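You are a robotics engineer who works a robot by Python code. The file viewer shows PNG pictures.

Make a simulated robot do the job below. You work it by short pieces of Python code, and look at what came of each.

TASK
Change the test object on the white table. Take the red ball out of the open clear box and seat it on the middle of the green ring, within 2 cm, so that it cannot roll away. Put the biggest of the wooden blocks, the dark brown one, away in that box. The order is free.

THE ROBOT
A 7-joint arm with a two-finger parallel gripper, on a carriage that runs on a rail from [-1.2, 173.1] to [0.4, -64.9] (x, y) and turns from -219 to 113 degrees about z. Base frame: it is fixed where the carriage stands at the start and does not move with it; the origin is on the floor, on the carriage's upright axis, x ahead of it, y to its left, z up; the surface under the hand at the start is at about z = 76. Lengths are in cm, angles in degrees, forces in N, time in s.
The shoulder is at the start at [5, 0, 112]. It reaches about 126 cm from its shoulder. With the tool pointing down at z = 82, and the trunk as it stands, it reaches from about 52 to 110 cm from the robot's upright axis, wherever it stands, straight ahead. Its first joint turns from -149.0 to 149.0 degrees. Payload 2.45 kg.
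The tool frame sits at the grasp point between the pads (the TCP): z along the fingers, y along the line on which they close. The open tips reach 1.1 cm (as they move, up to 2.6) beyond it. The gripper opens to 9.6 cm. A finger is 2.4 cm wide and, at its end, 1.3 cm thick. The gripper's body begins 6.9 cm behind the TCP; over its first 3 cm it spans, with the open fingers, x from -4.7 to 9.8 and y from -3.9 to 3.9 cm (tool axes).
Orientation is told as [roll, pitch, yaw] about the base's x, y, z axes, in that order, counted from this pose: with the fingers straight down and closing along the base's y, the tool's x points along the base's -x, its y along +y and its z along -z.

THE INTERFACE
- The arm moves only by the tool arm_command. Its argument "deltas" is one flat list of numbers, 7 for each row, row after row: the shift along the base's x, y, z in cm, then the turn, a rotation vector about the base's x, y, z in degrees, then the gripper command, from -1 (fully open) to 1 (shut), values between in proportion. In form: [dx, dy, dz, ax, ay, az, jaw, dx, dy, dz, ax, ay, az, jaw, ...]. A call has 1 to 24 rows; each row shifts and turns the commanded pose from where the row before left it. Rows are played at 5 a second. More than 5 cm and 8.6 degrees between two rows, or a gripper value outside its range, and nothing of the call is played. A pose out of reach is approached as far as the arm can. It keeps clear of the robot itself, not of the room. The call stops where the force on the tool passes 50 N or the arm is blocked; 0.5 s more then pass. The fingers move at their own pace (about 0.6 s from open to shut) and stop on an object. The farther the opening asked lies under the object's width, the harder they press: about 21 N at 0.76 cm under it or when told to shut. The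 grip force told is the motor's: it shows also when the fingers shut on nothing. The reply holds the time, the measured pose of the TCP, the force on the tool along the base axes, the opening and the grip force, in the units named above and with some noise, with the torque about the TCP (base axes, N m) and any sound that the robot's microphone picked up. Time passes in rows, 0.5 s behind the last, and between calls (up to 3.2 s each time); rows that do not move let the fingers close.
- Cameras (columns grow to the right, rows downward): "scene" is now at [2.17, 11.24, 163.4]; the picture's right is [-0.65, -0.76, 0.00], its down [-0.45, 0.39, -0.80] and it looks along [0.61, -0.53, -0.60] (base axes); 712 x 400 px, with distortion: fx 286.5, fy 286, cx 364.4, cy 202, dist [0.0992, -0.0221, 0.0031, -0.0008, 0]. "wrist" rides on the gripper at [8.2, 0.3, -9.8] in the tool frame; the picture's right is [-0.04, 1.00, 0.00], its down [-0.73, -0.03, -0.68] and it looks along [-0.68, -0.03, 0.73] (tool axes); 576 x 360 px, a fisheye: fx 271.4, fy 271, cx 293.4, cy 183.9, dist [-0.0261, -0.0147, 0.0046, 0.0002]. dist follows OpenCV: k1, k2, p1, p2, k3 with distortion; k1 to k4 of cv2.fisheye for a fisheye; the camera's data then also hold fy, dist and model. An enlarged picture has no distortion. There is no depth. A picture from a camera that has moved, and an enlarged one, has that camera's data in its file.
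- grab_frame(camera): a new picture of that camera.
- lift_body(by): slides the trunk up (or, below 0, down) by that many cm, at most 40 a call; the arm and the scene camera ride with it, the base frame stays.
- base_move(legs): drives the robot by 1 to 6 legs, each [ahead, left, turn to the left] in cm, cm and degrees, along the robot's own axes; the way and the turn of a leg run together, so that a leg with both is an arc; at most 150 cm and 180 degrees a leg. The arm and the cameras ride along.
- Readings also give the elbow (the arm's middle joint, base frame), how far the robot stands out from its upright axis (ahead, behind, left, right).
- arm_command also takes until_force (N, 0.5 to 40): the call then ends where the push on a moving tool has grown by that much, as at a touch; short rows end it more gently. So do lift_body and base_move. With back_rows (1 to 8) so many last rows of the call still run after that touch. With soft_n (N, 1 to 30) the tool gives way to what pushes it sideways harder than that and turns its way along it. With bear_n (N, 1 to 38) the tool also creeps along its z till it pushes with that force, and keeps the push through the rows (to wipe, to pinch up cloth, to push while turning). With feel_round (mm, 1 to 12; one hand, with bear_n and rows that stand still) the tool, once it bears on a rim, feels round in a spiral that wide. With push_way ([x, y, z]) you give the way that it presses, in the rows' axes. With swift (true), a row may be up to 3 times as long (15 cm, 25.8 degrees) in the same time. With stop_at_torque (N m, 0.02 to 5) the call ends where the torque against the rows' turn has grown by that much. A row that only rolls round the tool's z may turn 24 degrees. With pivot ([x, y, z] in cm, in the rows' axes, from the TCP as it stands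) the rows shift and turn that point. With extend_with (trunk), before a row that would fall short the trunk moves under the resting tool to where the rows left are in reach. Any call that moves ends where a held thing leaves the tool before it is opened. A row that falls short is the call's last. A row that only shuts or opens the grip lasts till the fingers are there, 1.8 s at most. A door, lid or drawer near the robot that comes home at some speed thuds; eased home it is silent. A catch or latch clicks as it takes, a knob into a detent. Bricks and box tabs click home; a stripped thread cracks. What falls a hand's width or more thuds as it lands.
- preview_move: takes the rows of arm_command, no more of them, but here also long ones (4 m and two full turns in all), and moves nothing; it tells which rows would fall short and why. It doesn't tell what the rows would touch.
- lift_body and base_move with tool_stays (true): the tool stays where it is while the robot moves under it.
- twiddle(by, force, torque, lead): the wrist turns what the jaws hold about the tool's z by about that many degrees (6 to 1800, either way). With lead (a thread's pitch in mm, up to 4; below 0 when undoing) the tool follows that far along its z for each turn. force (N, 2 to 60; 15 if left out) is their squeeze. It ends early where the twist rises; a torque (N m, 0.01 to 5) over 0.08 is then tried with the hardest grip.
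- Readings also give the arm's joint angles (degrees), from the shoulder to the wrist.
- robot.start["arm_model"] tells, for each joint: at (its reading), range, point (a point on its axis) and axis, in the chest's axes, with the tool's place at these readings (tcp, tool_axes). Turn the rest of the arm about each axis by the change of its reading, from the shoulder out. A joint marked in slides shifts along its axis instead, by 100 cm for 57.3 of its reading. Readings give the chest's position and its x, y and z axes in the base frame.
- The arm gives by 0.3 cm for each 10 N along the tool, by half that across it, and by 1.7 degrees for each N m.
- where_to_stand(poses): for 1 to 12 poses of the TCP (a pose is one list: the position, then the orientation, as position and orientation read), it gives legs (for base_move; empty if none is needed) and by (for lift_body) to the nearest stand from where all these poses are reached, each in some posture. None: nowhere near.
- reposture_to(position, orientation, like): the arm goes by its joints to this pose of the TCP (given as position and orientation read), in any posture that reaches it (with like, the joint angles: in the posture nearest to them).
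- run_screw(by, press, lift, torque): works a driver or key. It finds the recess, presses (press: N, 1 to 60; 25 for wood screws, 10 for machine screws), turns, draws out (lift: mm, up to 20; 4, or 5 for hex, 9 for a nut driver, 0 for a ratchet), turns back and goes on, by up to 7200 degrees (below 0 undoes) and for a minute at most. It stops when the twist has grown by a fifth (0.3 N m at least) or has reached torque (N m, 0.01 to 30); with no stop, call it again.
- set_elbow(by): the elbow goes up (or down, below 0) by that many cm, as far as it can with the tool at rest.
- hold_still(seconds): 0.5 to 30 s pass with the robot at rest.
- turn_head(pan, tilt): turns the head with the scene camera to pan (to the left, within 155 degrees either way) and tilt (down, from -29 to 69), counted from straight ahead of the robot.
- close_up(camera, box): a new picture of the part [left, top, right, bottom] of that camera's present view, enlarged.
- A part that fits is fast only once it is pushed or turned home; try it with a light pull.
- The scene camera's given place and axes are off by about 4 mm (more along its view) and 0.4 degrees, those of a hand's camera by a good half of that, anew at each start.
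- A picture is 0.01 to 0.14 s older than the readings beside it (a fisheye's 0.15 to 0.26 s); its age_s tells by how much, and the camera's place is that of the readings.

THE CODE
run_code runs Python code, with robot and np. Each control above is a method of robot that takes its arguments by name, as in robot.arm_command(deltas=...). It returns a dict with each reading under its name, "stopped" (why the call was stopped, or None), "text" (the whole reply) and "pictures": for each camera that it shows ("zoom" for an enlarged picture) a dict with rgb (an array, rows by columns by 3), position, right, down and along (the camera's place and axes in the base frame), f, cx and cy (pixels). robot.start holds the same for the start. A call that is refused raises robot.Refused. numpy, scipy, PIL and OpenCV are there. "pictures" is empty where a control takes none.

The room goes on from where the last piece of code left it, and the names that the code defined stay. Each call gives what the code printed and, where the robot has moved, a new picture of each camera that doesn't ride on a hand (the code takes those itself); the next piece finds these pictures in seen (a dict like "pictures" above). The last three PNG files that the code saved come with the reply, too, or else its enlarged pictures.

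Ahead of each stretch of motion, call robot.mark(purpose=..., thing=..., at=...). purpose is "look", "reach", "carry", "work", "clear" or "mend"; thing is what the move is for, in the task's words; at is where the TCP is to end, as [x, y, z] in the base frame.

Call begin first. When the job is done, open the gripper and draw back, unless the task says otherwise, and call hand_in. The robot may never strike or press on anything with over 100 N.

Request:
begin()

```text
The code runs in /workdir/runs/start0.
clock: 0.0
position: [61.8, -23.2, 108.6]
orientation: [-0.1, 0.1, 0.0]
wrist_force: [0.1, -0.8, -0.1]
torque: [0.05, 0.02, -0.01]
finger_gap: 9.58
grasp_force: 0.1
joint angles: [22.1, 106.6, 5.1, 5.1, 0.0, -106.6, -22.2]
elbow: [52.73, -19.47, 127.3]
trunk travel left (down, up): [-62.5, 8.5]
robot x, y, heading: [-0.05, 0.34, 0.1]
stands out: [66.6, 26.7, 194.2, 86.0]
chest position: [-0.06, 0.06, 112.04]
chest axes: [[1.0, 0.0, 0.0], [0.0, 1.0, 0.0], [0.0, 0.0, 1.0]]
head pan, tilt: [-40.8, 36.6]
at 0 s; pictures: scene
```

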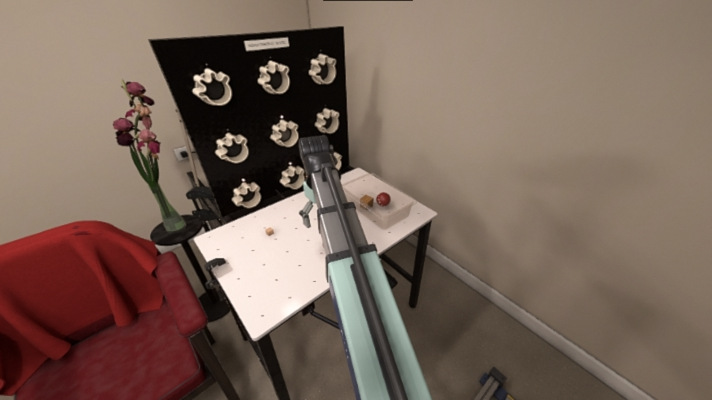

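```python
from PIL import Image
import cv2
print(robot.start.keys())
print(robot.start['text'] if 'text' in robot.start else '')
print(robot.start['arm_model'])
def save(p,name,scale=1):
    im=Image.fromarray(np.asarray(p['rgb']).astype(np.uint8))
    if scale!=1: im=im.resize((int(im.width*scale),int(im.height*scale)),Image.LANCZOS)
    im.save(name)
w=robot.grab_frame(camera='wrist')
W0=w['pictures']['wrist']
print({k:v for k,v in W0.items() if k!='rgb'})
save(W0,'w0.png',2)
z=robot.close_up(camera='scene',box=[180,140,450,350])
Z0=z['pictures']['zoom']
print({k:v for k,v in Z0.items() if k!='rgb'},Z0['rgb'].shape)
save(Z0,'z0.png')
z=robot.close_up(camera='scene',box=[330,160,450,240])
Z1=z['pictures']['zoom']
save(Z1,'z1.png')
```

```text
dict_keys(['stopped', 'text', 'clock', 'position', 'orientation', 'wrist_force', 'torque', 'finger_gap', 'grasp_force', 'joint angles', 'elbow', 'trunk travel left (down, up)', 'robot x, y, heading', 'stands out', 'chest position', 'chest axes', 'head pan, tilt', 'pictures', 'arm_model'])
clock: 0.0
position: [61.8, -23.2, 108.6]
orientation: [-0.1, 0.1, 0.0]
wrist_force: [0.1, -0.8, -0.1]
torque: [0.05, 0.02, -0.01]
finger_gap: 9.58
grasp_force: 0.1
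joint angles: [22.1, 106.6, 5.1, 5.1, 0.0, -106.6, -22.2]
elbow: [52.73, -19.47, 127.3]
trunk travel left (down, up): [-62.5, 8.5]
robot x, y, heading: [-0.05, 0.34, 0.1]
stands out: [66.6, 26.7, 194.2, 86.0]
chest position: [-0.06, 0.06, 112.04]
chest axes: [[1.0, 0.0, 0.0], [0.0, 1.0, 0.0], [0.0, 0.0, 1.0]]
head pan, tilt: [-40.8, 36.6]
{'at': [22.15, 106.59, 5.14, 5.14, -0.01, -106.59, -22.15], 'range': [[-147.0, 147.0], [38.0, 138.0], [0.0, 17.0], [0.0, 17.0], [-164.0, 164.0], [-115.0, 115.0], [-172.0, 172.0]], 'point': [[5.0, 0.0, -13.0], [5.0, 0.0, 0.0], [43.15, -15.53, 12.27], [52.89, -19.49, 15.4], [52.89, -19.49, 15.4], [61.77, -23.11, 18.26], [61.77, -23.11, 11.76]], 'axis': [[0.0, 0.0, -1.0], [-0.377, -0.9262, 0.0], [0.8877, -0.3613, 0.2855], [0.8877, -0.3613, 0.2855], [0.8877, -0.3613, 0.2855], [-0.377, -0.9262, 0.0001], [-0.0001, -0.0001, -1.0]], 'slides': [False, False, True, True, False, False, False], 'tcp': [61.76, -23.11, -3.4], 'tool_axes': [[-1.0, 0.0, 0.0001], [0.0, 1.0, -0.0001], [-0.0001, -0.0001, -1.0]]}
{'position': array([ 53.63, -22.88, 118.48]), 'right': array([4.100e-02, 9.992e-01, 1.000e-04]), 'down': array([ 0.7333, -0.0301,  0.6792]), 'along': array([ 0.6787, -0.0277, -0.7339]), 'f': 271.4, 'cx': 293.4, 'cy': 183.9, 'fy': 271.0, 'dist': array([-0.0261, -0.0147,  0.0046,  0.0002]), 'model': 'fisheye', 'age_s': 0.235}
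{'position': array([  2.17,  11.24, 163.4 ]), 'right': array([-0.6539, -0.7566,  0.    ]), 'down': array([-0.4506,  0.3895, -0.8033]), 'along': array([ 0.6077, -0.5253, -0.5956]), 'f': 554.3, 'cx': 445.7, 'cy': 119.4, 'age_s': 0.035} (398, 712, 3)
at 0 s; pictures: w0.png, z0.png, z1.png
```

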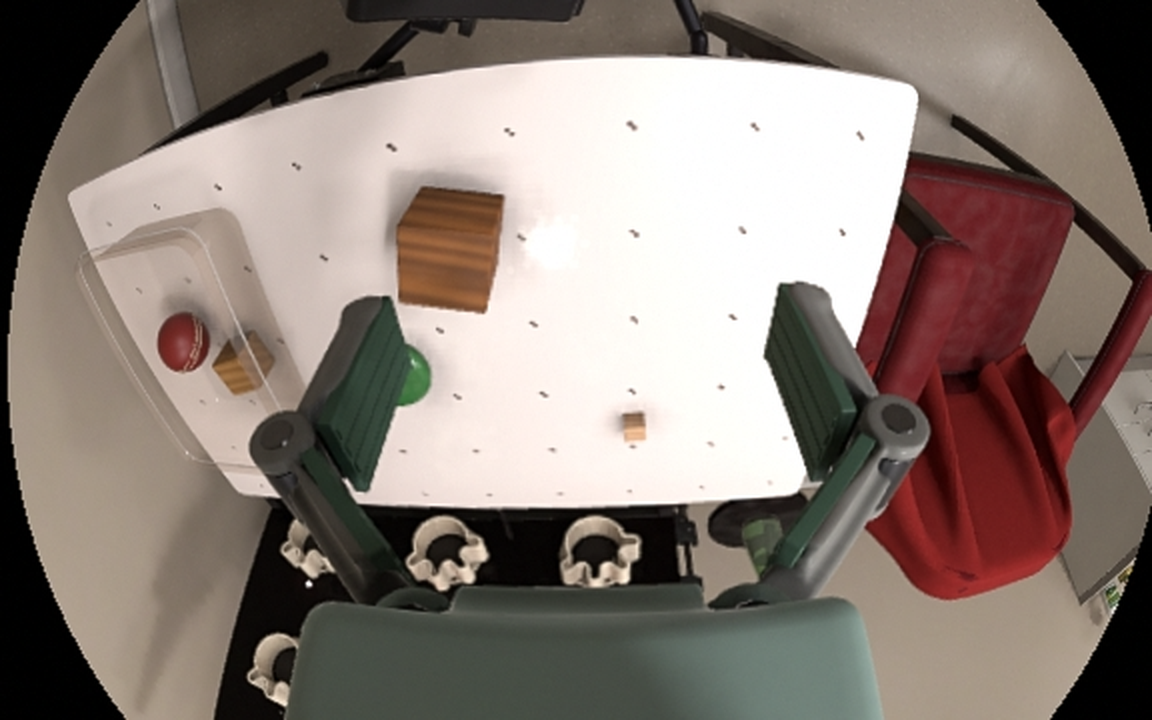

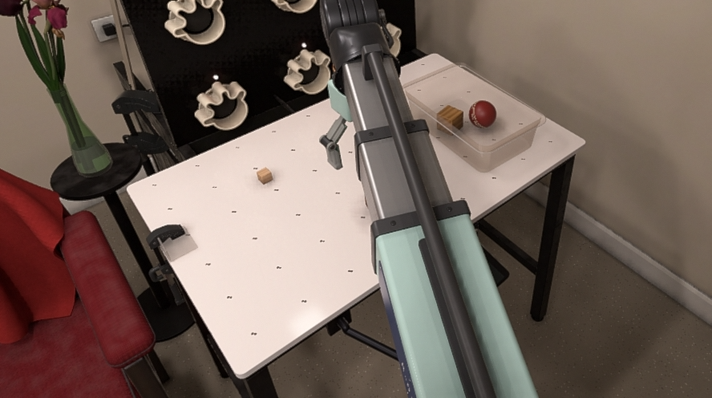

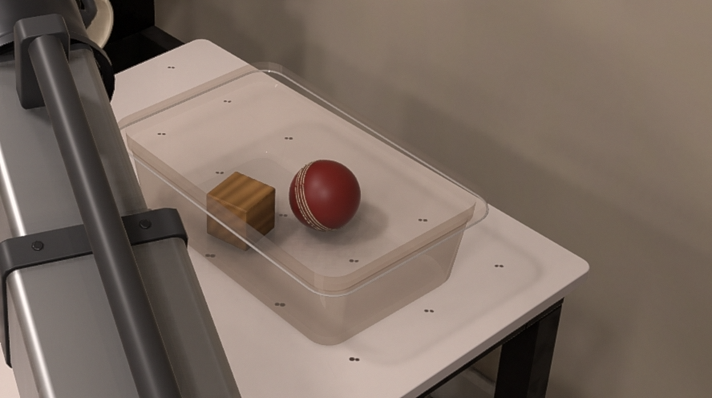

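```python
def cu(cam,box,name):
    z=robot.close_up(camera=cam,box=box)['pictures']['zoom']
    save(z,name)
    print(name,{k:v for k,v in z.items() if k!='rgb'},z['rgb'].shape)
    return z
Za=cu('wrist',[160,80,290,220],'za.png')
Zb=cu('wrist',[30,90,170,250],'zb.png')
Zc=cu('wrist',[180,160,240,220],'zc.png')
S0=robot.start['pictures']['scene']
print({k:v for k,v in S0.items() if k!='rgb'})
```

```text
za.png {'position': array([ 53.63, -22.88, 118.48]), 'right': array([4.100e-02, 9.992e-01, 1.000e-04]), 'down': array([ 0.7333, -0.0301,  0.6792]), 'along': array([ 0.6787, -0.0277, -0.7339]), 'f': 965.2, 'cx': 572.0, 'cy': 433.7, 'age_s': 0.235} (576, 576, 3)
zb.png {'position': array([ 53.63, -22.88, 118.48]), 'right': array([4.100e-02, 9.992e-01, 1.000e-04]), 'down': array([ 0.7333, -0.0301,  0.6792]), 'along': array([ 0.6787, -0.0277, -0.7339]), 'f': 459.5, 'cx': 802.4, 'cy': 335.3, 'age_s': 0.235} (576, 576, 3)
zc.png {'position': array([ 53.63, -22.88, 118.48]), 'right': array([4.100e-02, 9.992e-01, 1.000e-04]), 'down': array([ 0.7333, -0.0301,  0.6792]), 'along': array([ 0.6787, -0.0277, -0.7339]), 'f': 2148.8, 'cx': 985.5, 'cy': 235.6, 'age_s': 0.235} (576, 576, 3)
{'position': array([  2.17,  11.24, 163.4 ]), 'right': array([-0.6539, -0.7566,  0.    ]), 'down': array([-0.4506,  0.3895, -0.8033]), 'along': array([ 0.6077, -0.5253, -0.5956]), 'f': 286.5, 'cx': 364.4, 'cy': 202.0, 'fy': 286.0, 'dist': array([ 0.0992, -0.0221,  0.0031, -0.0008,  0.    ]), 'model': 'radial', 'age_s': 0.035}
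at 0 s; pictures: za.png, zb.png, zc.png
```

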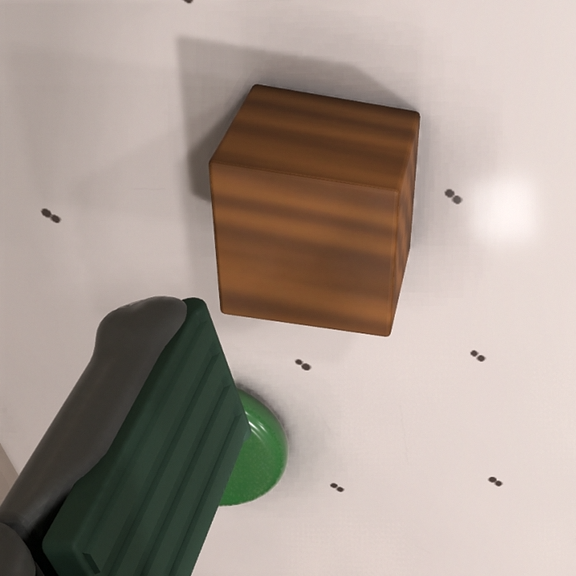

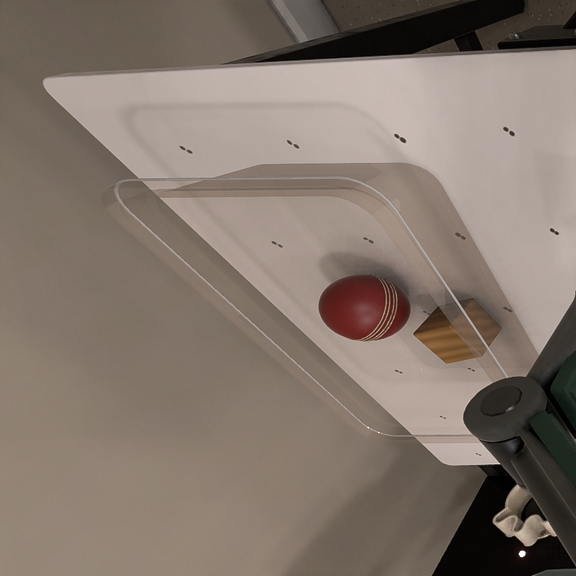

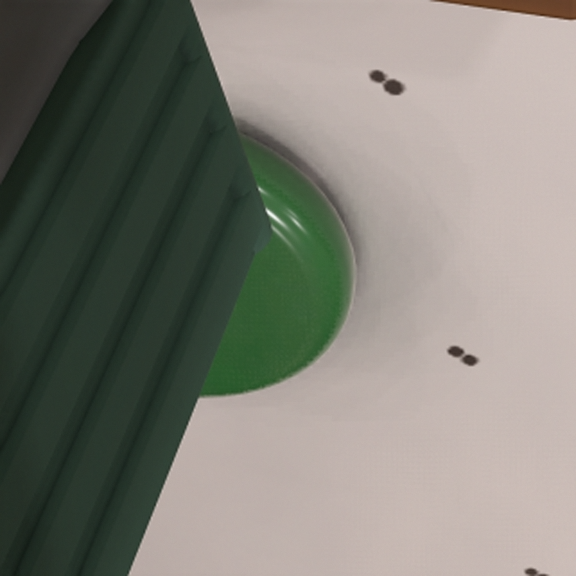

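```python
def ray(p,u,v):
    if p.get('model')=='fisheye':
        K=np.array([[p['f'],0,p['cx']],[0,p['fy'],p['cy']],[0,0,1.]])
        xd=(u-p['cx'])/p['f']; yd=(v-p['cy'])/p['fy']; rd=np.hypot(xd,yd)
        k=p['dist']; th=rd
        for _ in range(30):
            th=rd/(1+k[0]*th**2+k[1]*th**4+k[2]*th**6+k[3]*th**8)
        d=np.array([xd/rd*np.sin(th),yd/rd*np.sin(th),np.cos(th)])
    elif p.get('model')=='radial':
        K=np.array([[p['f'],0,p['cx']],[0,p['fy'],p['cy']],[0,0,1.]])
        x,y=cv2.undistortPoints(np.array([[[u,v]]],float),K,np.array(p['dist']))[0,0]
        d=np.array([x,y,1])
    else:
        d=np.array([(u-p['cx'])/p['f'],(v-p['cy'])/p['f'],1])
    r=d[0]*np.array(p['right'])+d[1]*np.array(p['down'])+d[2]*np.array(p['along'])
    return np.array(p['position'],float),r/np.linalg.norm(r)
def proj(p,X):
    X=np.atleast_2d(X)-np.array(p['position'])
    c=np.stack([X@np.array(p['right']),X@np.array(p['down']),X@np.array(p['along'])],1)
    if p.get('model')=='fisheye':
        r=np.hypot(c[:,0],c[:,1]); th=np.arctan2(r,c[:,2]); k=p['dist']
        td=th*(1+k[0]*th**2+k[1]*th**4+k[2]*th**6+k[3]*th**8)
        return np.stack([p['cx']+p['f']*td*c[:,0]/r,p['cy']+p['fy']*td*c[:,1]/r],1)
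    if p.get('model')=='radial':
        K=np.array([[p['f'],0,p['cx']],[0,p['fy'],p['cy']],[0,0,1.]])
        return cv2.projectPoints(c,np.zeros(3),np.zeros(3),K,np.array(p['dist']))[0][:,0]
    return np.stack([p['cx']+p['f']*c[:,0]/c[:,2],p['cy']+p['f']*c[:,1]/c[:,2]],1)
def onz(p,u,v,z):
    o,r=ray(p,u,v); return o+r*(z-o[2])/r[2]
def tri(*obs):
    A=np.zeros((3,3));b=np.zeros(3);R=[]
    for p,u,v in obs:
        o,r=ray(p,u,v); M=np.eye(3)-np.outer(r,r); A+=M;b+=M@o;R.append((o,M))
    X=np.linalg.solve(A,b)
    return X.round(2),[round(float(np.linalg.norm(M@(X-o))),2) for o,M in R]
np.set_printoptions(suppress=True,precision=2)
print('corner NR',tri((Z1,590,267),(Zb,44,80)))
print('corner NL',tri((Z0,242,377),(W0,457,43.5)))
print('ball',tri((Z1,325,195),(Zb,363,307)))
print('small',tri((Z0,264.5,176),(W0,317,213)))
print('hole a',tri((Z1,354,359),(Zb,400,138)))
print('hole b',tri((Z1,429,311),(Zb,293,144)))
print('hole c',tri((Z1,499,266),(Zb,186,149)))
print('hole d',tri((Z1,423,220),(Zb,277,244)))
print('hole e',tri((Z1,354,261),(Zb,368,240)))
print('hole f',tri((Z1,280,304),(Zb,460,236)))
for n,(u,v) in dict(a=(254,85),b=(420,112),c=(209,160),d=(400,190),e=(221,313),f=(390,337)).items():
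    print(n,onz(Za,u,v,76),onz(Za,u,v,83.5))
for u,v in [(242,135),(310,175),(355,270),(320,355),(205,397)]:
    print(onz(Zc,u,v,77))
```

```text
corner NR (array([ 61.42, -86.62,  75.72]), [0.08, 0.08])
corner NL (array([60.74,  5.4 , 75.18]), [0.41, 0.41])
ball (array([ 82.51, -70.63,  80.55]), [0.16, 0.16])
small (array([101.69, -19.3 ,  76.62]), [0.14, 0.14])
hole a (array([ 67.37, -60.09,  75.4 ]), [0.13, 0.13])
hole b (array([ 67.4 , -70.06,  75.56]), [0.15, 0.15])
hole c (array([ 67.34, -79.97,  75.82]), [0.14, 0.14])
hole d (array([ 77.4 , -79.9 ,  75.76]), [0.14, 0.14])
hole e (array([ 77.45, -70.07,  75.54]), [0.16, 0.16])
hole f (array([ 77.65, -60.39,  75.16]), [0.12, 0.12])
a [ 70.99 -37.89  76.  ] [ 67.93 -35.24  83.5 ]
b [ 72.56 -30.62  76.  ] [ 69.21 -29.26  83.5 ]
c [ 74.51 -40.99  76.  ] [ 70.82 -37.79  83.5 ]
d [ 76.44 -32.18  76.  ] [ 72.42 -30.54  83.5 ]
e [ 83.31 -42.97  76.  ] [ 78.07 -39.42  83.5 ]
f [ 85.28 -34.17  76.  ] [ 79.69 -32.17  83.5 ]
[ 87.77 -43.03  77.  ]
[ 89.16 -41.66  77.  ]
[ 92.55 -41.32  77.  ]
[ 95.74 -43.07  77.  ]
[ 97.29 -46.74  77.  ]
at 0 s; pictures: none, as the robot has not moved
```

```python
Z2=cu('scene',[358,184,398,212],'z2.png')
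Z3=cu('wrist',[70,145,145,205],'z3.png')
Z4=cu('scene',[338,168,418,232],'z4.png')
```

```text
z2.png {'position': array([  2.17,  11.24, 163.4 ]), 'right': array([-0.65, -0.76,  0.  ]), 'down': array([-0.45,  0.39, -0.8 ]), 'along': array([ 0.61, -0.53, -0.6 ]), 'f': 4066.7, 'cx': 163.2, 'cy': 255.8, 'age_s': 0.035} (398, 712, 3)
z3.png {'position': array([ 53.63, -22.88, 118.48]), 'right': array([0.04, 1.  , 0.  ]), 'down': array([ 0.73, -0.03,  0.68]), 'along': array([ 0.68, -0.03, -0.73]), 'f': 1103.2, 'cx': 1255.2, 'cy': 338.4, 'age_s': 0.235} (576, 576, 3)
z4.png {'position': array([  2.17,  11.24, 163.4 ]), 'right': array([-0.65, -0.76,  0.  ]), 'down': array([-0.45,  0.39, -0.8 ]), 'along': array([ 0.61, -0.53, -0.6 ]), 'f': 1778.6, 'cx': 271.9, 'cy': 211.4, 'age_s': 0.035} (398, 712, 3)
at 0 s; pictures: z2.png, z3.png, z4.png
```

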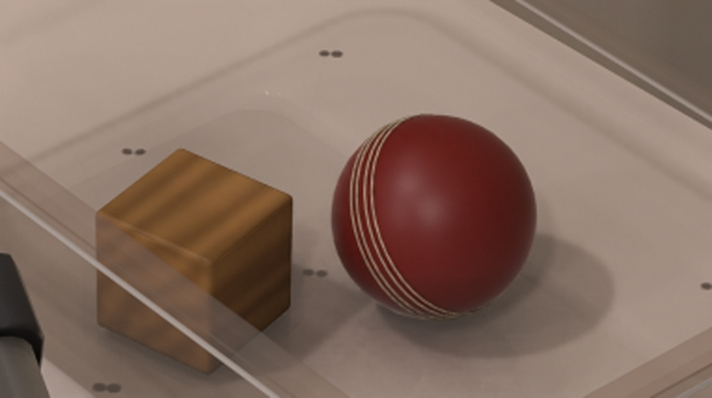

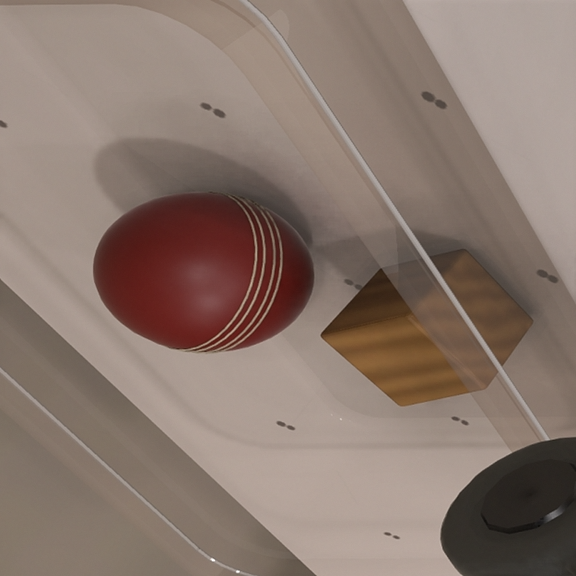

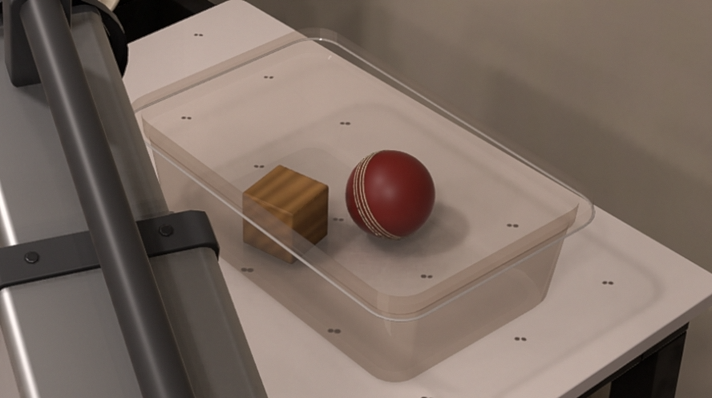

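```python
from scipy.optimize import least_squares
from scipy import ndimage as ndi
def redmask(p):
    a=np.asarray(p['rgb']).astype(float)
    m=(a[...,0]>1.55*a[...,1])&(a[...,0]>1.4*a[...,2])&(a[...,1]<1.25*a[...,2]+3)
    m=ndi.binary_opening(m,iterations=1)
    m=ndi.binary_closing(m,iterations=8)
    l,n=ndi.label(m); s=ndi.sum(m,l,range(1,n+1)); m=ndi.binary_fill_holes(l==1+np.argmax(s))
    return m
def cone(p,m):
    c=max(cv2.findContours(m.astype(np.uint8),cv2.RETR_EXTERNAL,cv2.CHAIN_APPROX_NONE)[0],key=len)[:,0]
    R=np.array([ray(p,u,v)[1] for u,v in c[::3]])
    d0=R.mean(0); d0/=np.linalg.norm(d0)
    def f(x):
        d=x[:3]/np.linalg.norm(x[:3]); return np.append((np.arccos(R@d)-x[3])*p['f'],np.linalg.norm(x[:3])-1)
    s=least_squares(f,np.append(d0,0.05),loss='soft_l1',f_scale=1.0)
    d=s.x[:3]/np.linalg.norm(s.x[:3]); return np.array(p['position']),d,s.x[3],np.std(s.fun)
def trir(rs):
    A=np.zeros((3,3));b=np.zeros(3)
    for o,r in rs:
        M=np.eye(3)-np.outer(r,r); A+=M;b+=M@o
    X=np.linalg.solve(A,b); return X,[np.linalg.norm(np.cross(X-o,r)) for o,r in rs]
c1=cone(Z2,redmask(Z2)); c2=cone(Z3,redmask(Z3))
X,e=trir([c1[:2],c2[:2]]); print(X,e,c1[3],c2[3],[np.linalg.norm(X-c[0])*np.sin(c[2]) for c in (c1,c2)])
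# mid block
for n,(u,v) in dict(a=(181,149),b=(292,196),c=(211,258),d=(97,211)).items(): print(n,onz(Z2,u,v,80.8))
print('bottoms',onz(Z2,210,374,75.8),onz(Z2,290,308,75.8),onz(Z2,99,327,75.8))
print('tri b',tri((Z2,292,196),(Z3,321,335)),'a',tri((Z2,181,149),(Z3,402,406)),'d',tri((Z2,97,211),(Z3,486,390)))
# rim
rimS=[(165,160),(250,225),(340,292),(395,319),(450,303),(540,258),(590,222),(560,180),(450,107),(360,55),(318,36),(250,57),(170,90),(133,110)]
rimW=[(400,215),(450,290),(495,360),(375,188),(340,180),(250,179),(140,179),(116,190),(130,215),(250,322),(360,423),(385,435),(440,436)]
for z in (84,85,86,87,88):
    print(z)
    print(np.array([onz(Z4,u,v,z)[:2] for u,v in rimS]).T)
    print(np.array([onz(Zb,u,v,z)[:2] for u,v in rimW]).T)
```

```text
[ 83.19 -71.26  79.91] [np.float64(0.1496928237735244), np.float64(0.1496928237735494)] 3.7481945953538607 1.4063524219060113 [np.float64(3.4710111165694424), np.float64(3.454861433256857)]
a [ 90.83 -66.23  80.8 ]
b [ 86.16 -67.29  80.8 ]
c [ 85.29 -62.76  80.8 ]
d [ 89.92 -61.58  80.8 ]
bottoms [ 85.26 -62.74  75.8 ] [ 86.24 -67.39  75.8 ] [ 89.84 -61.54  75.8 ]
tri b (array([ 86.26, -67.36,  80.87]), [0.13, 0.13]) a (array([ 91.15, -66.46,  80.72]), [0.16, 0.16]) d (array([ 90.62, -62.15,  80.33]), [0.15, 0.15])
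84
[[ 93.73  82.96  72.81  68.13  66.87  66.21  66.72  71.78  84.5   95.18
   99.84 101.05 101.41 101.02]
 [-56.88 -56.45 -56.18 -57.06 -61.18 -69.77 -75.82 -78.17 -79.09 -79.06
  -78.45 -71.77 -63.43 -59.3 ]]
[[ 70.68  78.38  87.78  68.32  67.57  67.21  66.86  67.64  69.77  81.45
   98.08 100.68 101.19]
 [-56.72 -56.93 -57.38 -57.21 -59.49 -66.42 -74.97 -77.78 -78.92 -79.06
  -79.67 -78.24 -71.34]]
85
[[ 92.57  81.95  71.92  67.3   66.05  65.4   65.9   70.9   83.46  94.01
   98.61  99.8  100.16  99.77]
 [-56.02 -55.6  -55.33 -56.2  -60.27 -68.75 -74.72 -77.05 -77.95 -77.92
  -77.32 -70.73 -62.49 -58.41]]
[[ 70.18  77.66  86.79  67.89  67.17  66.81  66.47  67.24  69.3   80.65
   96.79  99.32  99.81]
 [-55.74 -55.95 -56.38 -56.21 -58.43 -65.16 -73.46 -76.19 -77.29 -77.43
  -78.03 -76.64 -69.93]]
86
[[ 91.42  80.93  71.03  66.47  65.24  64.59  65.09  70.03  82.42  92.84
   97.38  98.56  98.91  98.53]
 [-55.17 -54.75 -54.48 -55.34 -59.36 -67.73 -73.63 -75.92 -76.81 -76.79
  -76.19 -69.68 -61.55 -57.52]]
[[ 69.69  76.95  85.79  67.47  66.76  66.42  66.09  66.83  68.83  79.84
   95.51  97.96  98.43]
 [-54.76 -54.96 -55.37 -55.21 -57.36 -63.9  -71.95 -74.6  -75.67 -75.8
  -76.38 -75.03 -68.53]]
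87
[[ 90.27  79.91  70.14  65.64  64.42  63.79  64.28  69.15  81.39  91.66
   96.15  97.31  97.66  97.28]
 [-54.31 -53.89 -53.63 -54.47 -58.45 -66.71 -72.53 -74.79 -75.67 -75.65
  -75.06 -68.64 -60.61 -56.63]]
[[ 69.19  76.23  84.8   67.04  66.36  66.02  65.7   66.42  68.36  79.03
   94.22  96.59  97.05]
 [-53.77 -53.97 -54.37 -54.22 -56.3  -62.63 -70.43 -73.   -74.04 -74.17
  -74.73 -73.42 -67.12]]
88
[[ 89.11  78.89  69.25  64.81  63.61  62.98  63.46  68.27  80.35  90.49
   94.92  96.07  96.41  96.04]
 [-53.45 -53.04 -52.78 -53.61 -57.53 -65.69 -71.43 -73.67 -74.54 -74.51
  -73.93 -67.59 -59.67 -55.74]]
[[ 68.7   75.51  83.81  66.62  65.95  65.63  65.32  66.02  67.89  78.23
   92.93  95.23  95.67]
 [-52.79 -52.98 -53.37 -53.22 -55.24 -61.37 -68.92 -71.41 -72.42 -72.54
  -73.08 -71.82 -65.72]]
at 0 s; pictures: none, as the robot has not moved
```

```python
r=robot.preview_move(deltas=[21.5,-48.1,-10,0,0,-90,-1, 0,0,-18.6,0,0,0,-1]); print(r['text'])
r=robot.where_to_stand(poses=[[83.3,-71.3,80,0,0,-90],[83.3,-71.3,98,0,0,-90],[92.5,-46,80,0,0,-90],[75.5,-35,81,0,0,-13],[77,-68,81,0,0,0]]); print(r['text'])
```

```text
would fall short: row 1, 2 (row 1: joint 3, 4 at its end (1 is at the shoulder); short by 0.8 cm and 1.0 degrees; no clear posture reaches the last pose from here; it does with the tool turned by [-21.0, -21.0, 0.0] degrees about the base axes; with extend_with the robot looks for a place from which the rows are in reach)
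legs: [[0.3, -44.34, 0.0]]
by: 0.0
at 0 s; pictures: scene
```

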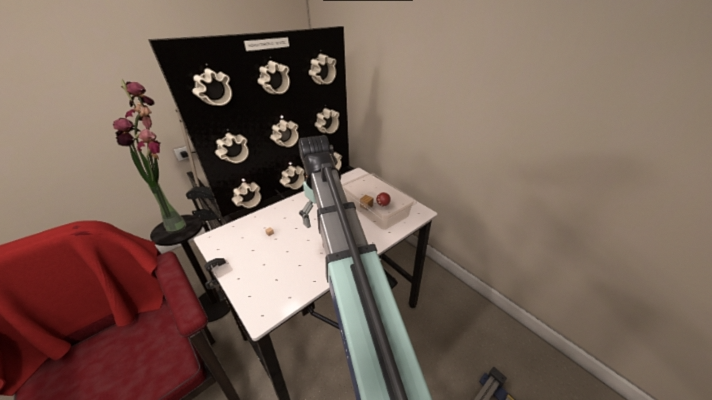

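```python
robot.mark(purpose='reach',thing='red ball',at=[83.3,-71.3,80])
r=robot.base_move(legs=[[0.24,-35,0]]); print(r['text'])
W1=robot.grab_frame(camera='wrist')['pictures']['wrist']; save(W1,'w1.png',2)
```

```text
clock: 2.5
position: [61.95, -58.3, 108.61]
orientation: [-0.1, 0.1, -0.1]
wrist_force: [-0.1, -0.4, -0.1]
torque: [-0.02, 0.01, -0.02]
finger_gap: 9.58
grasp_force: 0.0
joint angles: [22.1, 106.6, 5.1, 5.1, 0.0, -106.6, -22.2]
elbow: [53.3, -54.38, 127.47]
trunk travel left (down, up): [-62.5, 8.5]
robot x, y, heading: [0.03, -34.9, -0.0]
stands out: [66.6, 26.7, 229.2, 51.0]
chest position: [0.23, -34.95, 112.02]
chest axes: [[1.0, -0.0015, -0.0001], [0.0015, 1.0, 0.0001], [0.0001, -0.0001, 1.0]]
head pan, tilt: [-40.8, 36.6]
at 2 s; pictures: scene, w1.png
```

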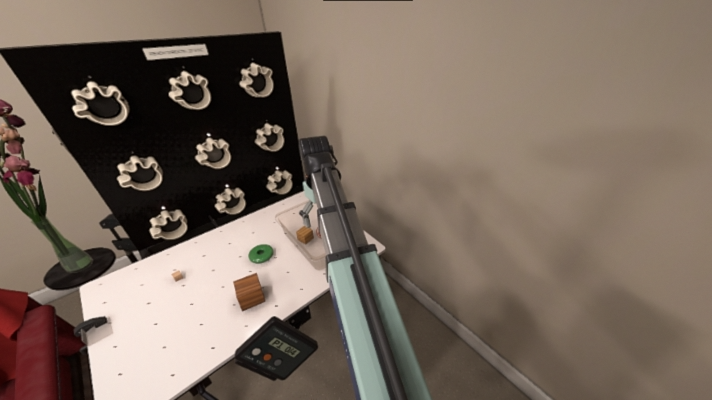

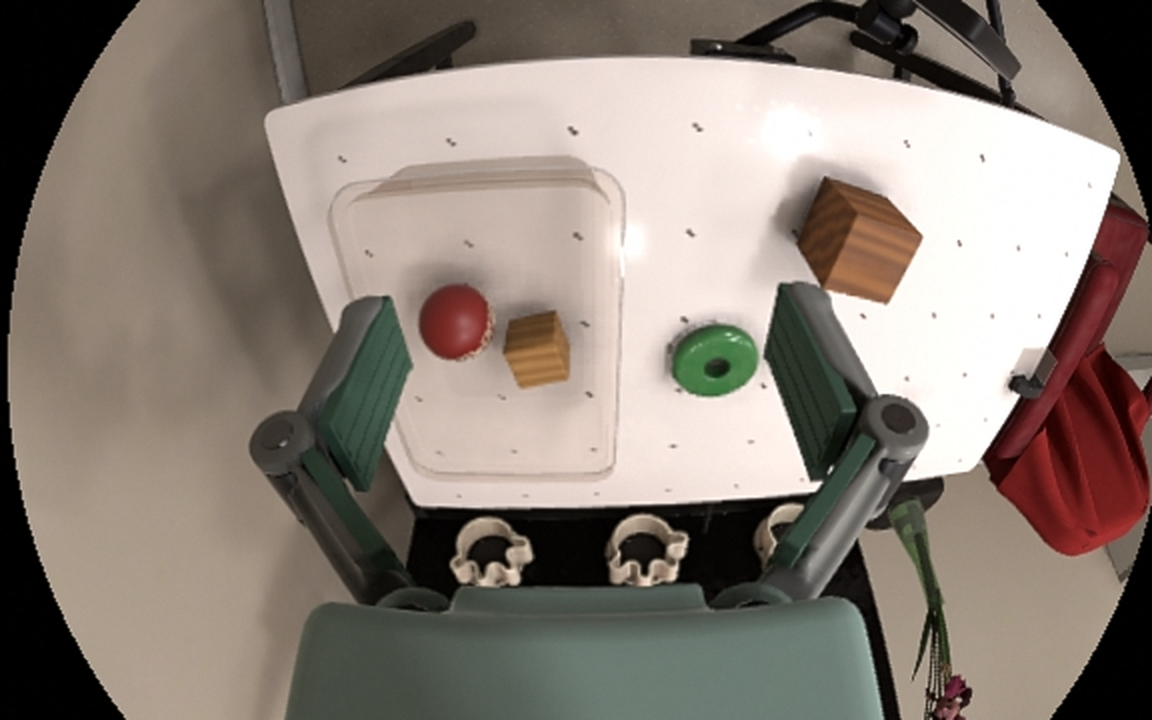

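```python
S1=seen['scene']
Zr=cu('wrist',[328,152,388,208],'zr.png')
Zrs=cu('scene',[240,240,284,268],'zrs.png')
Zbl=cu('scene',[222,268,278,314],'zbl.png')
Zball=robot.close_up(camera='wrist',box=[200,130,296,200])['pictures']['zoom']
Zblw=robot.close_up(camera='wrist',box=[390,80,470,160])['pictures']['zoom']
```

```text
zr.png {'position': array([ 53.83, -57.9 , 118.33]), 'right': array([ 0.04,  1.  , -0.  ]), 'down': array([ 0.73, -0.03,  0.68]), 'along': array([ 0.68, -0.03, -0.73]), 'f': 2148.8, 'cx': -244.0, 'cy': 320.7, 'age_s': 0.227} (576, 576, 3)
zrs.png {'position': array([  2.46, -23.81, 163.41]), 'right': array([-0.66, -0.76,  0.  ]), 'down': array([-0.45,  0.39, -0.8 ]), 'along': array([ 0.61, -0.53, -0.6 ]), 'f': 4078.2, 'cx': 1787.6, 'cy': -528.9, 'age_s': 0.027} (398, 712, 3)
zbl.png {'position': array([  2.46, -23.81, 163.41]), 'right': array([-0.66, -0.76,  0.  ]), 'down': array([-0.45,  0.39, -0.8 ]), 'along': array([ 0.61, -0.53, -0.6 ]), 'f': 2517.8, 'cx': 1334.3, 'cy': -563.1, 'age_s': 0.027} (398, 712, 3)
at 2 s; pictures: zr.png, zrs.png, zbl.png
```

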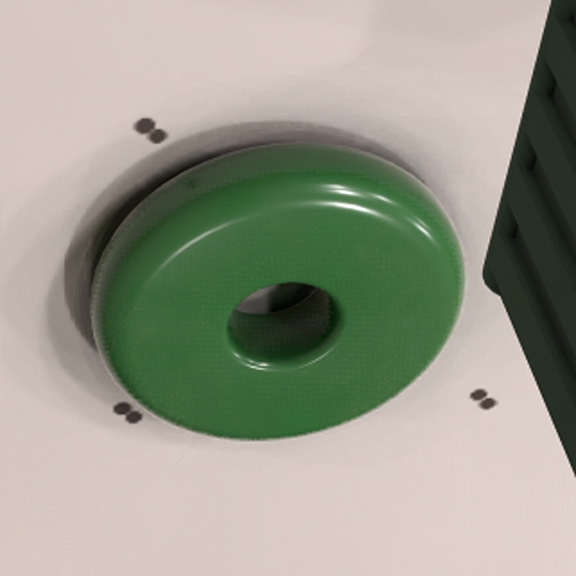

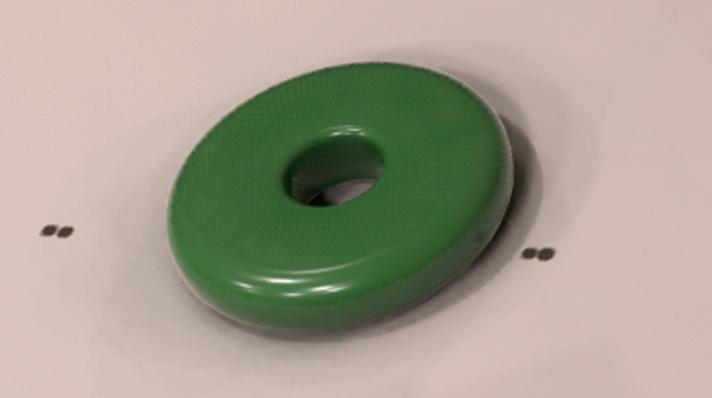

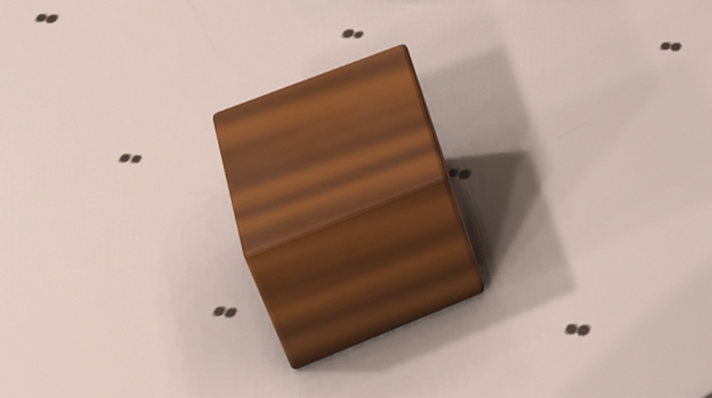

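```python
save(Zball,'zball.png'); save(Zblw,'zblw.png')
Zt=cu('scene',[170,280,360,400],'zt.png')
```

```text
zt.png {'position': array([  2.46, -23.81, 163.41]), 'right': array([-0.66, -0.76,  0.  ]), 'down': array([-0.45,  0.39, -0.8 ]), 'along': array([ 0.61, -0.53, -0.6 ]), 'f': 987.6, 'cx': 683.0, 'cy': -256.2, 'age_s': 0.027} (398, 712, 3)
at 2 s; pictures: zball.png, zblw.png, zt.png
```

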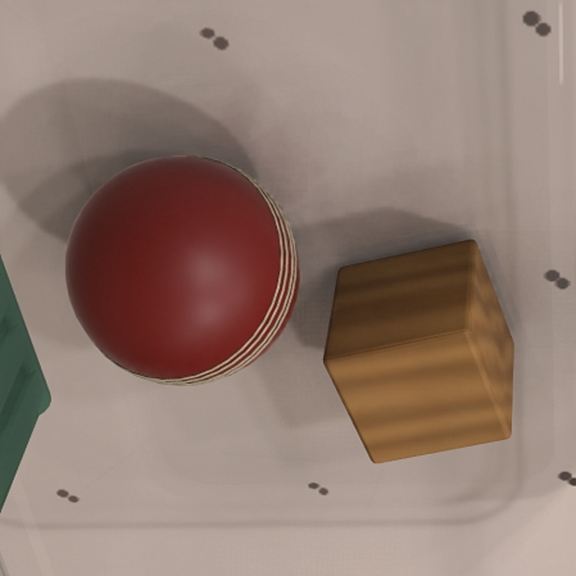

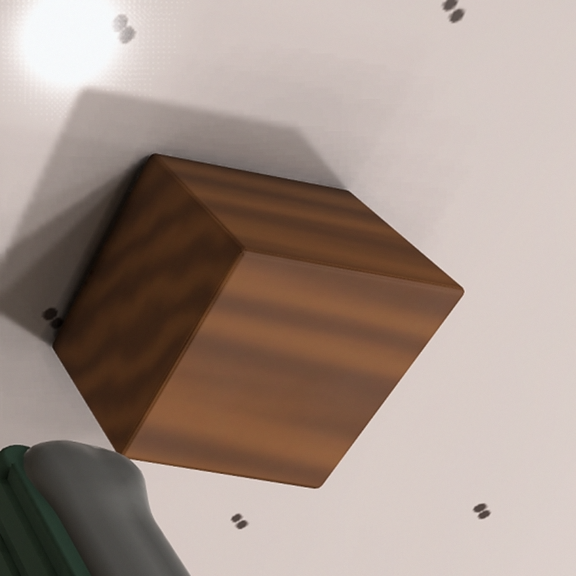

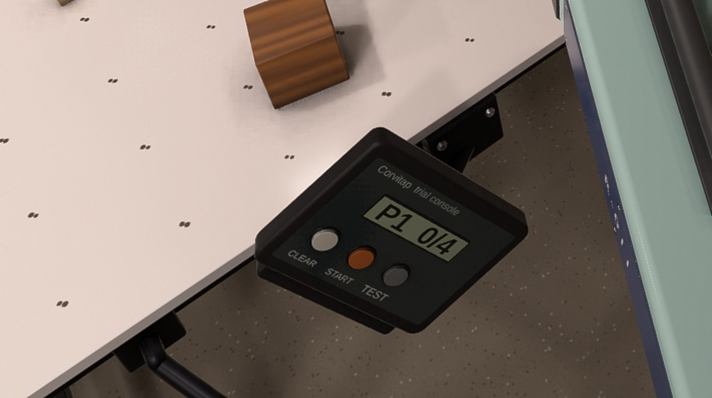

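```python
print('console near-table low corner',tri((Zt,257,250),(W0,290,6),(W1,508,38)))
print('console near-table high corner',tri((Zt,380,127),(W0,175,7)))
c3=cone(Zball,redmask(Zball))
X,e=trir([c1[:2],c2[:2],c3[:2]]); print('ball',X,e,c3[3],[np.linalg.norm(X-c[0])*np.sin(c[2]) for c in (c1,c2,c3)])
X,e=trir([c2[:2],c3[:2]]); print('ball wrist only',X,e,[np.linalg.norm(X-c[0])*np.sin(c[2]) for c in (c2,c3)])
print('ring hole',tri((Zr,286,326),(Zrs,333,166)))
print('dots',tri((Zr,151,131),(Zrs,538,254)),tri((Za,303,365),(Zrs,57,232)),tri((Za,337,487),(Zr,483,399)),tri((Za,303,365),(Zblw,239,521)))
for n,o in dict(a=[(Za,254,85),(Zblw,154,154),(Zbl,484,291)],b=[(Za,420,112),(Zblw,348,190),(Zbl,294,369)],c=[(Za,209,160),(Zblw,243,250),(Zbl,445,180)],d=[(Za,400,190),(Zblw,464,291),(Zbl,246,256)],e=[(Za,221,313),(Zblw,123,456),(Zbl,406,44)],f=[(Za,390,337),(Zblw,319,488),(Zbl,214,116)]).items():
    print(n,tri(*o),tri(*o[:2]))
print('mid',tri((Z2,292,196),(Z3,321,335),(Zball,324,361)),tri((Z2,181,149),(Z3,402,406),(Zball,374,463)))
for z in (75.8,): print([onz(Zball,u,v,z) for u,v in [(340,268),(475,239)]])
for z in (80.8,): print([onz(Zball,u,v,z) for u,v in [(324,361),(470,329),(512,437),(374,463)]])
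print('rim',[onz(W1,u/2,v/2,84).round(1) for u,v in [(470,168),(625,220),(620,400),(520,481),(330,220),(385,400)]])
print('floor',[onz(W1,u/2,v/2,75.6).round(1) for u,v in [(480,158),(570,155),(600,175),(400,175)]])
```

```text
console near-table low corner (array([ 56.37, -23.5 ,  81.84]), [0.57, 0.23, 0.39])
console near-table high corner (array([ 54.14, -35.52,  89.42]), [0.07, 0.07])
ball [ 83.02 -71.03  80.11] [np.float64(0.15107326339589427), np.float64(0.1558851747790917), np.float64(0.014765831219076804)] 4.4009986678137825 [np.float64(3.462451814110956), np.float64(3.4370894270427432), np.float64(3.377917984809314)]
ball wrist only [ 83.   -70.98  80.25] [np.float64(0.07406575403965963), np.float64(0.07406575403963317)] [np.float64(3.4309752888211307), np.float64(3.369035159002562)]
ring hole (array([ 91.58, -45.95,  78.1 ]), [0.12, 0.12])
dots (array([ 86.96, -49.47,  75.75]), [0.14, 0.14]) (array([ 75.88, -34.76,  92.8 ]), [2.16, 2.16]) (array([ 96.76, -39.48,  76.04]), [0.06, 0.06]) (array([ 79.52, -35.73,  85.35]), [0.12, 0.12])
a (array([ 70.81, -37.77,  76.  ]), [0.2, 0.13, 0.27]) (array([ 70.82, -37.78,  76.3 ]), [0.05, 0.05])
b (array([ 72.46, -30.6 ,  75.82]), [0.17, 0.09, 0.21]) (array([ 72.47, -30.61,  76.03]), [0.07, 0.07])
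c (array([ 70.79, -37.76,  83.21]), [0.19, 0.16, 0.3]) (array([ 70.82, -37.79,  83.49]), [0.01, 0.01])
d (array([ 72.47, -30.58,  83.12]), [0.14, 0.14, 0.26]) (array([ 72.51, -30.58,  83.31]), [0.01, 0.01])
e (array([ 77.86, -39.37,  83.42]), [0.22, 0.12, 0.31]) (array([ 77.91, -39.35,  83.62]), [0.06, 0.06])
f (array([ 79.63, -32.18,  83.19]), [0.24, 0.1, 0.32]) (array([ 79.68, -32.19,  83.39]), [0.08, 0.08])
mid (array([ 85.83, -66.84,  81.36]), [0.17, 0.12, 0.05]) (array([ 90.52, -65.81,  81.34]), [0.19, 0.16, 0.03])
[array([ 86.44, -66.97,  75.8 ]), array([ 85.38, -62.17,  75.8 ])]
[array([ 86.37, -66.95,  80.8 ]), array([ 85.22, -62.11,  80.8 ]), array([ 90.05, -61.07,  80.8 ]), array([ 91.1 , -65.91,  80.8 ])]
rim [array([ 66.8, -66.4,  84. ]), array([ 71.5, -55.9,  84. ]), array([ 89.7, -56.3,  84. ]), array([102.2, -67.2,  84. ]), array([ 69.5, -78. ,  84. ]), array([ 89. , -78.8,  84. ])]
floor [array([ 69.2, -67.4,  75.6]), array([ 69.4, -59.9,  75.6]), array([ 71.4, -57.5,  75.6]), array([ 69.9, -74.8,  75.6])]
at 2 s; pictures: none, as the robot has not moved
```

```python
from scipy.spatial.transform import Rotation as Rot
R0=np.diag([-1.,1,-1])
def toolR(o): return Rot.from_euler('xyz',o,degrees=True).as_matrix()@R0
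last=r
def bez(P,t):
    P=[np.array(p,float) for p in P]
    while len(P)>1: P=[(1-t)*a+t*b for a,b in zip(P[:-1],P[1:])]
    return P[0]
def plan(ctrl,ori,n,jaw,turn=(0,1),start=None):
    s=start or last
    p0=np.array(s['position'],float)
    P=[p0]+[np.array(c,float) for c in ctrl]
    T=np.linspace(0,1,400); C=np.array([bez(P,t) for t in T])
    L=np.append(0,np.cumsum(np.linalg.norm(np.diff(C,axis=0),axis=1)))
    u=np.linspace(0,1,n+1)
    def ease(u,a=0.3):
        u=np.clip(u,0,1); v=1/(1-a)
        return np.where(u<a,v*u*u/(2*a),np.where(u>1-a,1-v*(1-u)**2/(2*a),v*(u-a/2)))
    sN=ease(u)
    pts=np.stack([np.interp(sN*L[-1],L,C[:,k]) for k in range(3)],1)
    rv=(Rot.from_euler('xyz',ori,degrees=True)*Rot.from_euler('xyz',s['orientation'],degrees=True).inv()).as_rotvec(degrees=True)
    sr=ease((u-turn[0])/(turn[1]-turn[0]),0.25)
    J=np.full(n,jaw) if np.isscalar(jaw) else np.array(jaw)
    rows=np.hstack([np.diff(pts,axis=0),np.diff(sr)[:,None]*rv[None],J[:,None]])
    print('max step',np.linalg.norm(rows[:,:3],axis=1).max().round(2),'max turn',np.linalg.norm(rows[:,3:6],axis=1).max().round(2))
    return rows,pts
def run(rows,**k):
    global last
    last=robot.arm_command(deltas=[float(x) for x in np.ravel(rows)],**k)
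    print(last['text']); return last
rows,pts=plan([[78,-68,106],[83,-71,102],[83,-71,93]],[0,0,-90],16,-1)
print(robot.preview_move(deltas=[float(x) for x in np.ravel(rows)]+[0,0,-13,0,0,0,-1])['text'])
robot.mark(purpose='reach',thing='red ball',at=[83,-71,80])
run(rows)
W2=robot.grab_frame(camera='wrist')['pictures']['wrist']; save(W2,'w2.png',2)
```

```text
max step 2.88 max turn 7.49
every row is in reach
clock: 6.1
position: [82.95, -71.11, 93.11]
orientation: [0.3, 0.0, -90.1]
wrist_force: [0.3, 0.1, -0.4]
torque: [0.02, 0.03, 0.02]
finger_gap: 9.58
grasp_force: 0.0
joint angles: [24.8, 91.8, 11.3, 11.3, 0.2, -91.7, 65.2]
elbow: [73.85, -66.83, 114.41]
joints allow a turn about the tool's z of: [100.0, -230.0]
trunk travel left (down, up): [-62.5, 8.5]
robot x, y, heading: [0.64, -34.91, -0.0]
stands out: [89.7, 26.7, 229.3, 50.9]
chest position: [0.23, -35.0, 112.02]
chest axes: [[1.0, -0.0014, -0.0001], [0.0014, 1.0, 0.0], [0.0001, 0.0, 1.0]]
head pan, tilt: [-40.8, 36.6]
at 6 s; pictures: scene, w2.png
```

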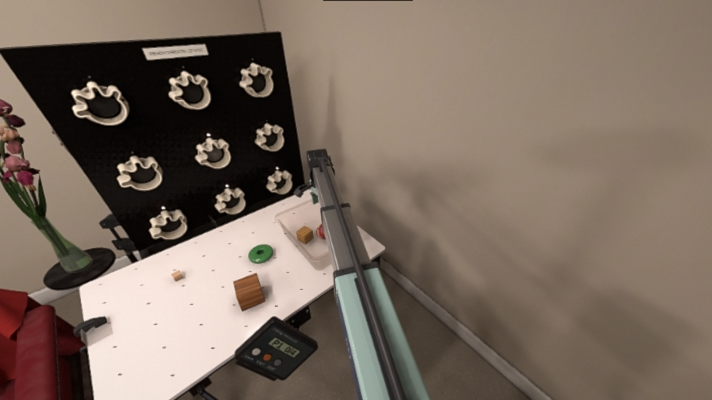

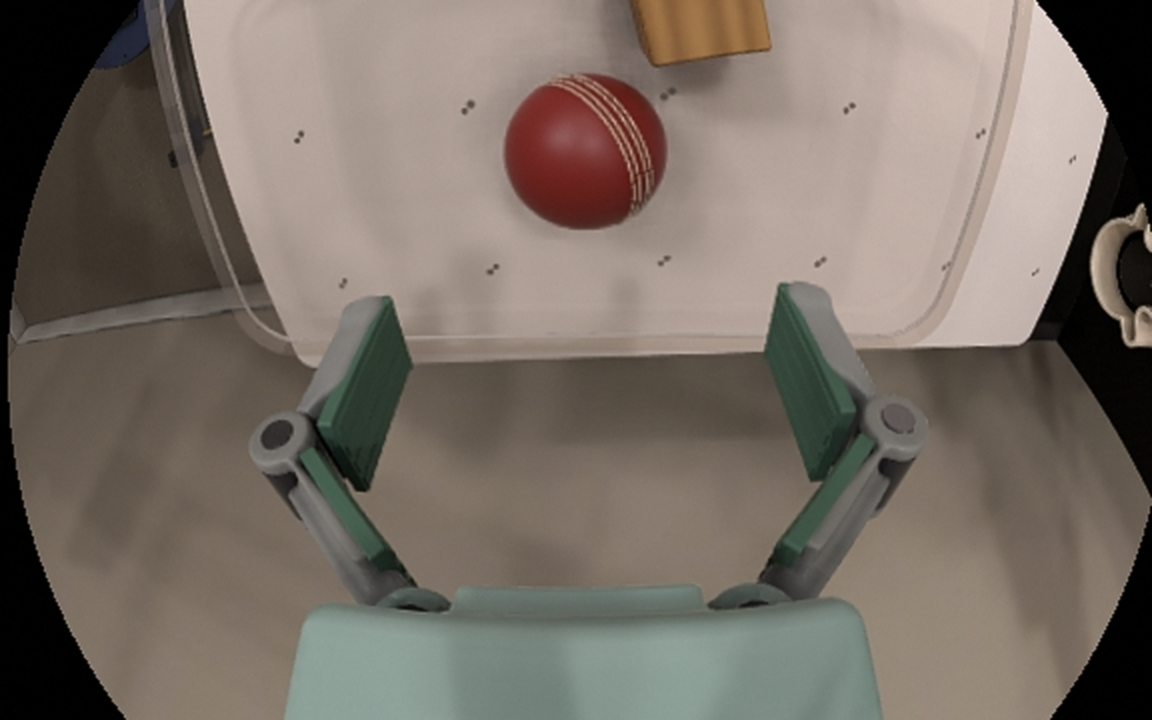

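```python
Zb2=cu('wrist',[240,25,346,125],'zb2.png')
def redhull(p):
    a=np.asarray(p['rgb']).astype(float)
    m=(a[...,0]>1.55*a[...,1])&(a[...,0]>1.4*a[...,2])&(a[...,1]<1.25*a[...,2]+3)
    m=ndi.binary_opening(m,iterations=1)
    mm=ndi.binary_closing(m,iterations=20); l,n=ndi.label(mm); s=ndi.sum(mm,l,range(1,n+1)); m=m&(l==1+np.argmax(s))
    h=cv2.convexHull(np.argwhere(m)[:,::-1].astype(np.int32)); o=np.zeros(m.shape,np.uint8); cv2.fillConvexPoly(o,h,1); return o>0
cs=[cone(p,redhull(p)) for p in (Z3,Zball,Zb2)]
X,e=trir([c[:2] for c in cs]); print('ball',X,e,[c[3] for c in cs],[np.linalg.norm(X-c[0])*np.sin(c[2]) for c in cs])
o,d,a,_=cs[2]
for R in (3.45,3.5,3.55,3.6): print(R,o+d*R/np.sin(a))
# finger geometry in tool frame
def totool(X,s): return toolR(s['orientation']).T@(np.array(X)-np.array(s['position']))
for n,(u,v),sg in [('Ltip near',(390,297),-1),('Ltip far',(412,365),-1),('Lback near',(322,425),-1),('Lback far',(365,490),-1),('Rtip near',(780,285),1),('Rtip far',(765,355),1),('Rback near',(842,412),1),('Rback far',(815,480),1)]:
    o_,r_=ray(W2,u/2,v/2); ot=totool(o_,last); rt=toolR(last['orientation']).T@r_
    print(n,ot+rt*(sg*4.79-ot[1])/rt[1])
for n,(u,v) in [('Lkn',(250,445)),('Rkn',(928,428))]:
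    o_,r_=ray(W2,u/2,v/2); ot=totool(o_,last); rt=toolR(last['orientation']).T@r_
    print(n,ot+rt*(1.2-ot[0])/rt[0])
print('mid',onz(W2,655/2,66/2,81.1),onz(W2,771/2,49/2,81.1))
print('holes',[onz(W2,u/2,v/2,76) for u,v in [(299,137),(468,107),(668,94),(849,108),(492,269),(664,261)]])
```

```text
zb2.png {'position': array([ 83.17, -63.  , 102.91]), 'right': array([ 1.  , -0.04,  0.  ]), 'down': array([-0.03, -0.73,  0.68]), 'along': array([-0.03, -0.68, -0.73]), 'f': 1238.8, 'cx': 290.0, 'cy': 849.6, 'age_s': 0.225} (576, 576, 3)
ball [ 82.9  -70.94  80.37] [np.float64(0.12123615644405923), np.float64(0.05378464502460946), np.float64(0.12462284774460682)] [np.float64(0.6466965840337078), np.float64(2.898089710013448), np.float64(0.9183597544997667)] [np.float64(3.446402484983517), np.float64(3.3961656392608157), np.float64(3.443275550017821)]
3.45 [ 82.82 -71.05  80.36]
3.5 [ 82.82 -71.17  80.03]
3.55 [ 82.81 -71.28  79.71]
3.6 [ 82.81 -71.4   79.38]
Ltip near [ 1.16 -4.79  0.42]
Ltip far [-1.08 -4.79  0.44]
Lback near [ 1.53 -4.79 -4.  ]
Lback far [-0.74 -4.79 -3.84]
Rtip near [0.71 4.79 1.09]
Rtip far [-1.63  4.79  1.08]
Rback near [ 0.93  4.79 -3.44]
Rback far [-1.14  4.79 -3.54]
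Lkn [ 1.2  -6.59 -4.28]
Rkn [ 1.2   6.37 -4.23]
mid [ 85.73 -67.09  81.1 ] [ 90.47 -66.06  81.1 ]
holes [array([ 66.99, -69.74,  76.  ]), array([ 76.97, -69.71,  76.  ]), array([ 86.98, -69.55,  76.  ]), array([ 96.97, -69.55,  76.  ]), array([ 76.96, -79.68,  76.  ]), array([ 87.04, -79.58,  76.  ])]
at 6 s; pictures: zb2.png
```

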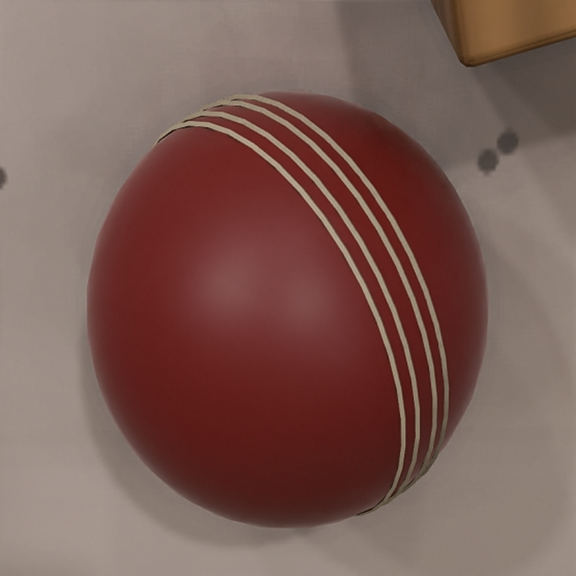

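```python
robot.mark(purpose='reach',thing='red ball',at=[82.88,-71.15,79.8])
rows,pts=plan([[82.88,-71.15,79.8]],[0,0,-90],9,-1)
rows=np.vstack([rows,[0,0,0,0,0,0,-1],[0,0,0,0,0,0,1]])
run(rows)
W3=robot.grab_frame(camera='wrist')['pictures']['wrist']; save(W3,'w3.png',2)
```

```text
max step 2.11 max turn 0.05
clock: 9.2
position: [82.81, -71.2, 79.58]
orientation: [-0.1, -0.3, -90.0]
wrist_force: [0.5, -0.3, 2.6]
mean force: [-0.21, -0.06, 1.38]
torque: [-0.05, 0.06, -0.01]
finger_gap: 7.12
grasp_force: 21.0
joint angles: [24.7, 82.9, 11.5, 11.5, -0.3, -83.0, 65.2]
elbow: [73.73, -66.72, 102.91]
joints allow a turn about the tool's z of: [100.0, -230.0]
trunk travel left (down, up): [-62.5, 8.5]
robot x, y, heading: [0.64, -34.91, -0.0]
stands out: [88.3, 26.7, 229.3, 50.9]
chest position: [0.21, -34.99, 112.02]
chest axes: [[1.0, -0.0014, 0.0002], [0.0014, 1.0, -0.0001], [-0.0002, 0.0001, 1.0]]
head pan, tilt: [-40.8, 36.6]
at 9 s; pictures: scene, w3.png
```

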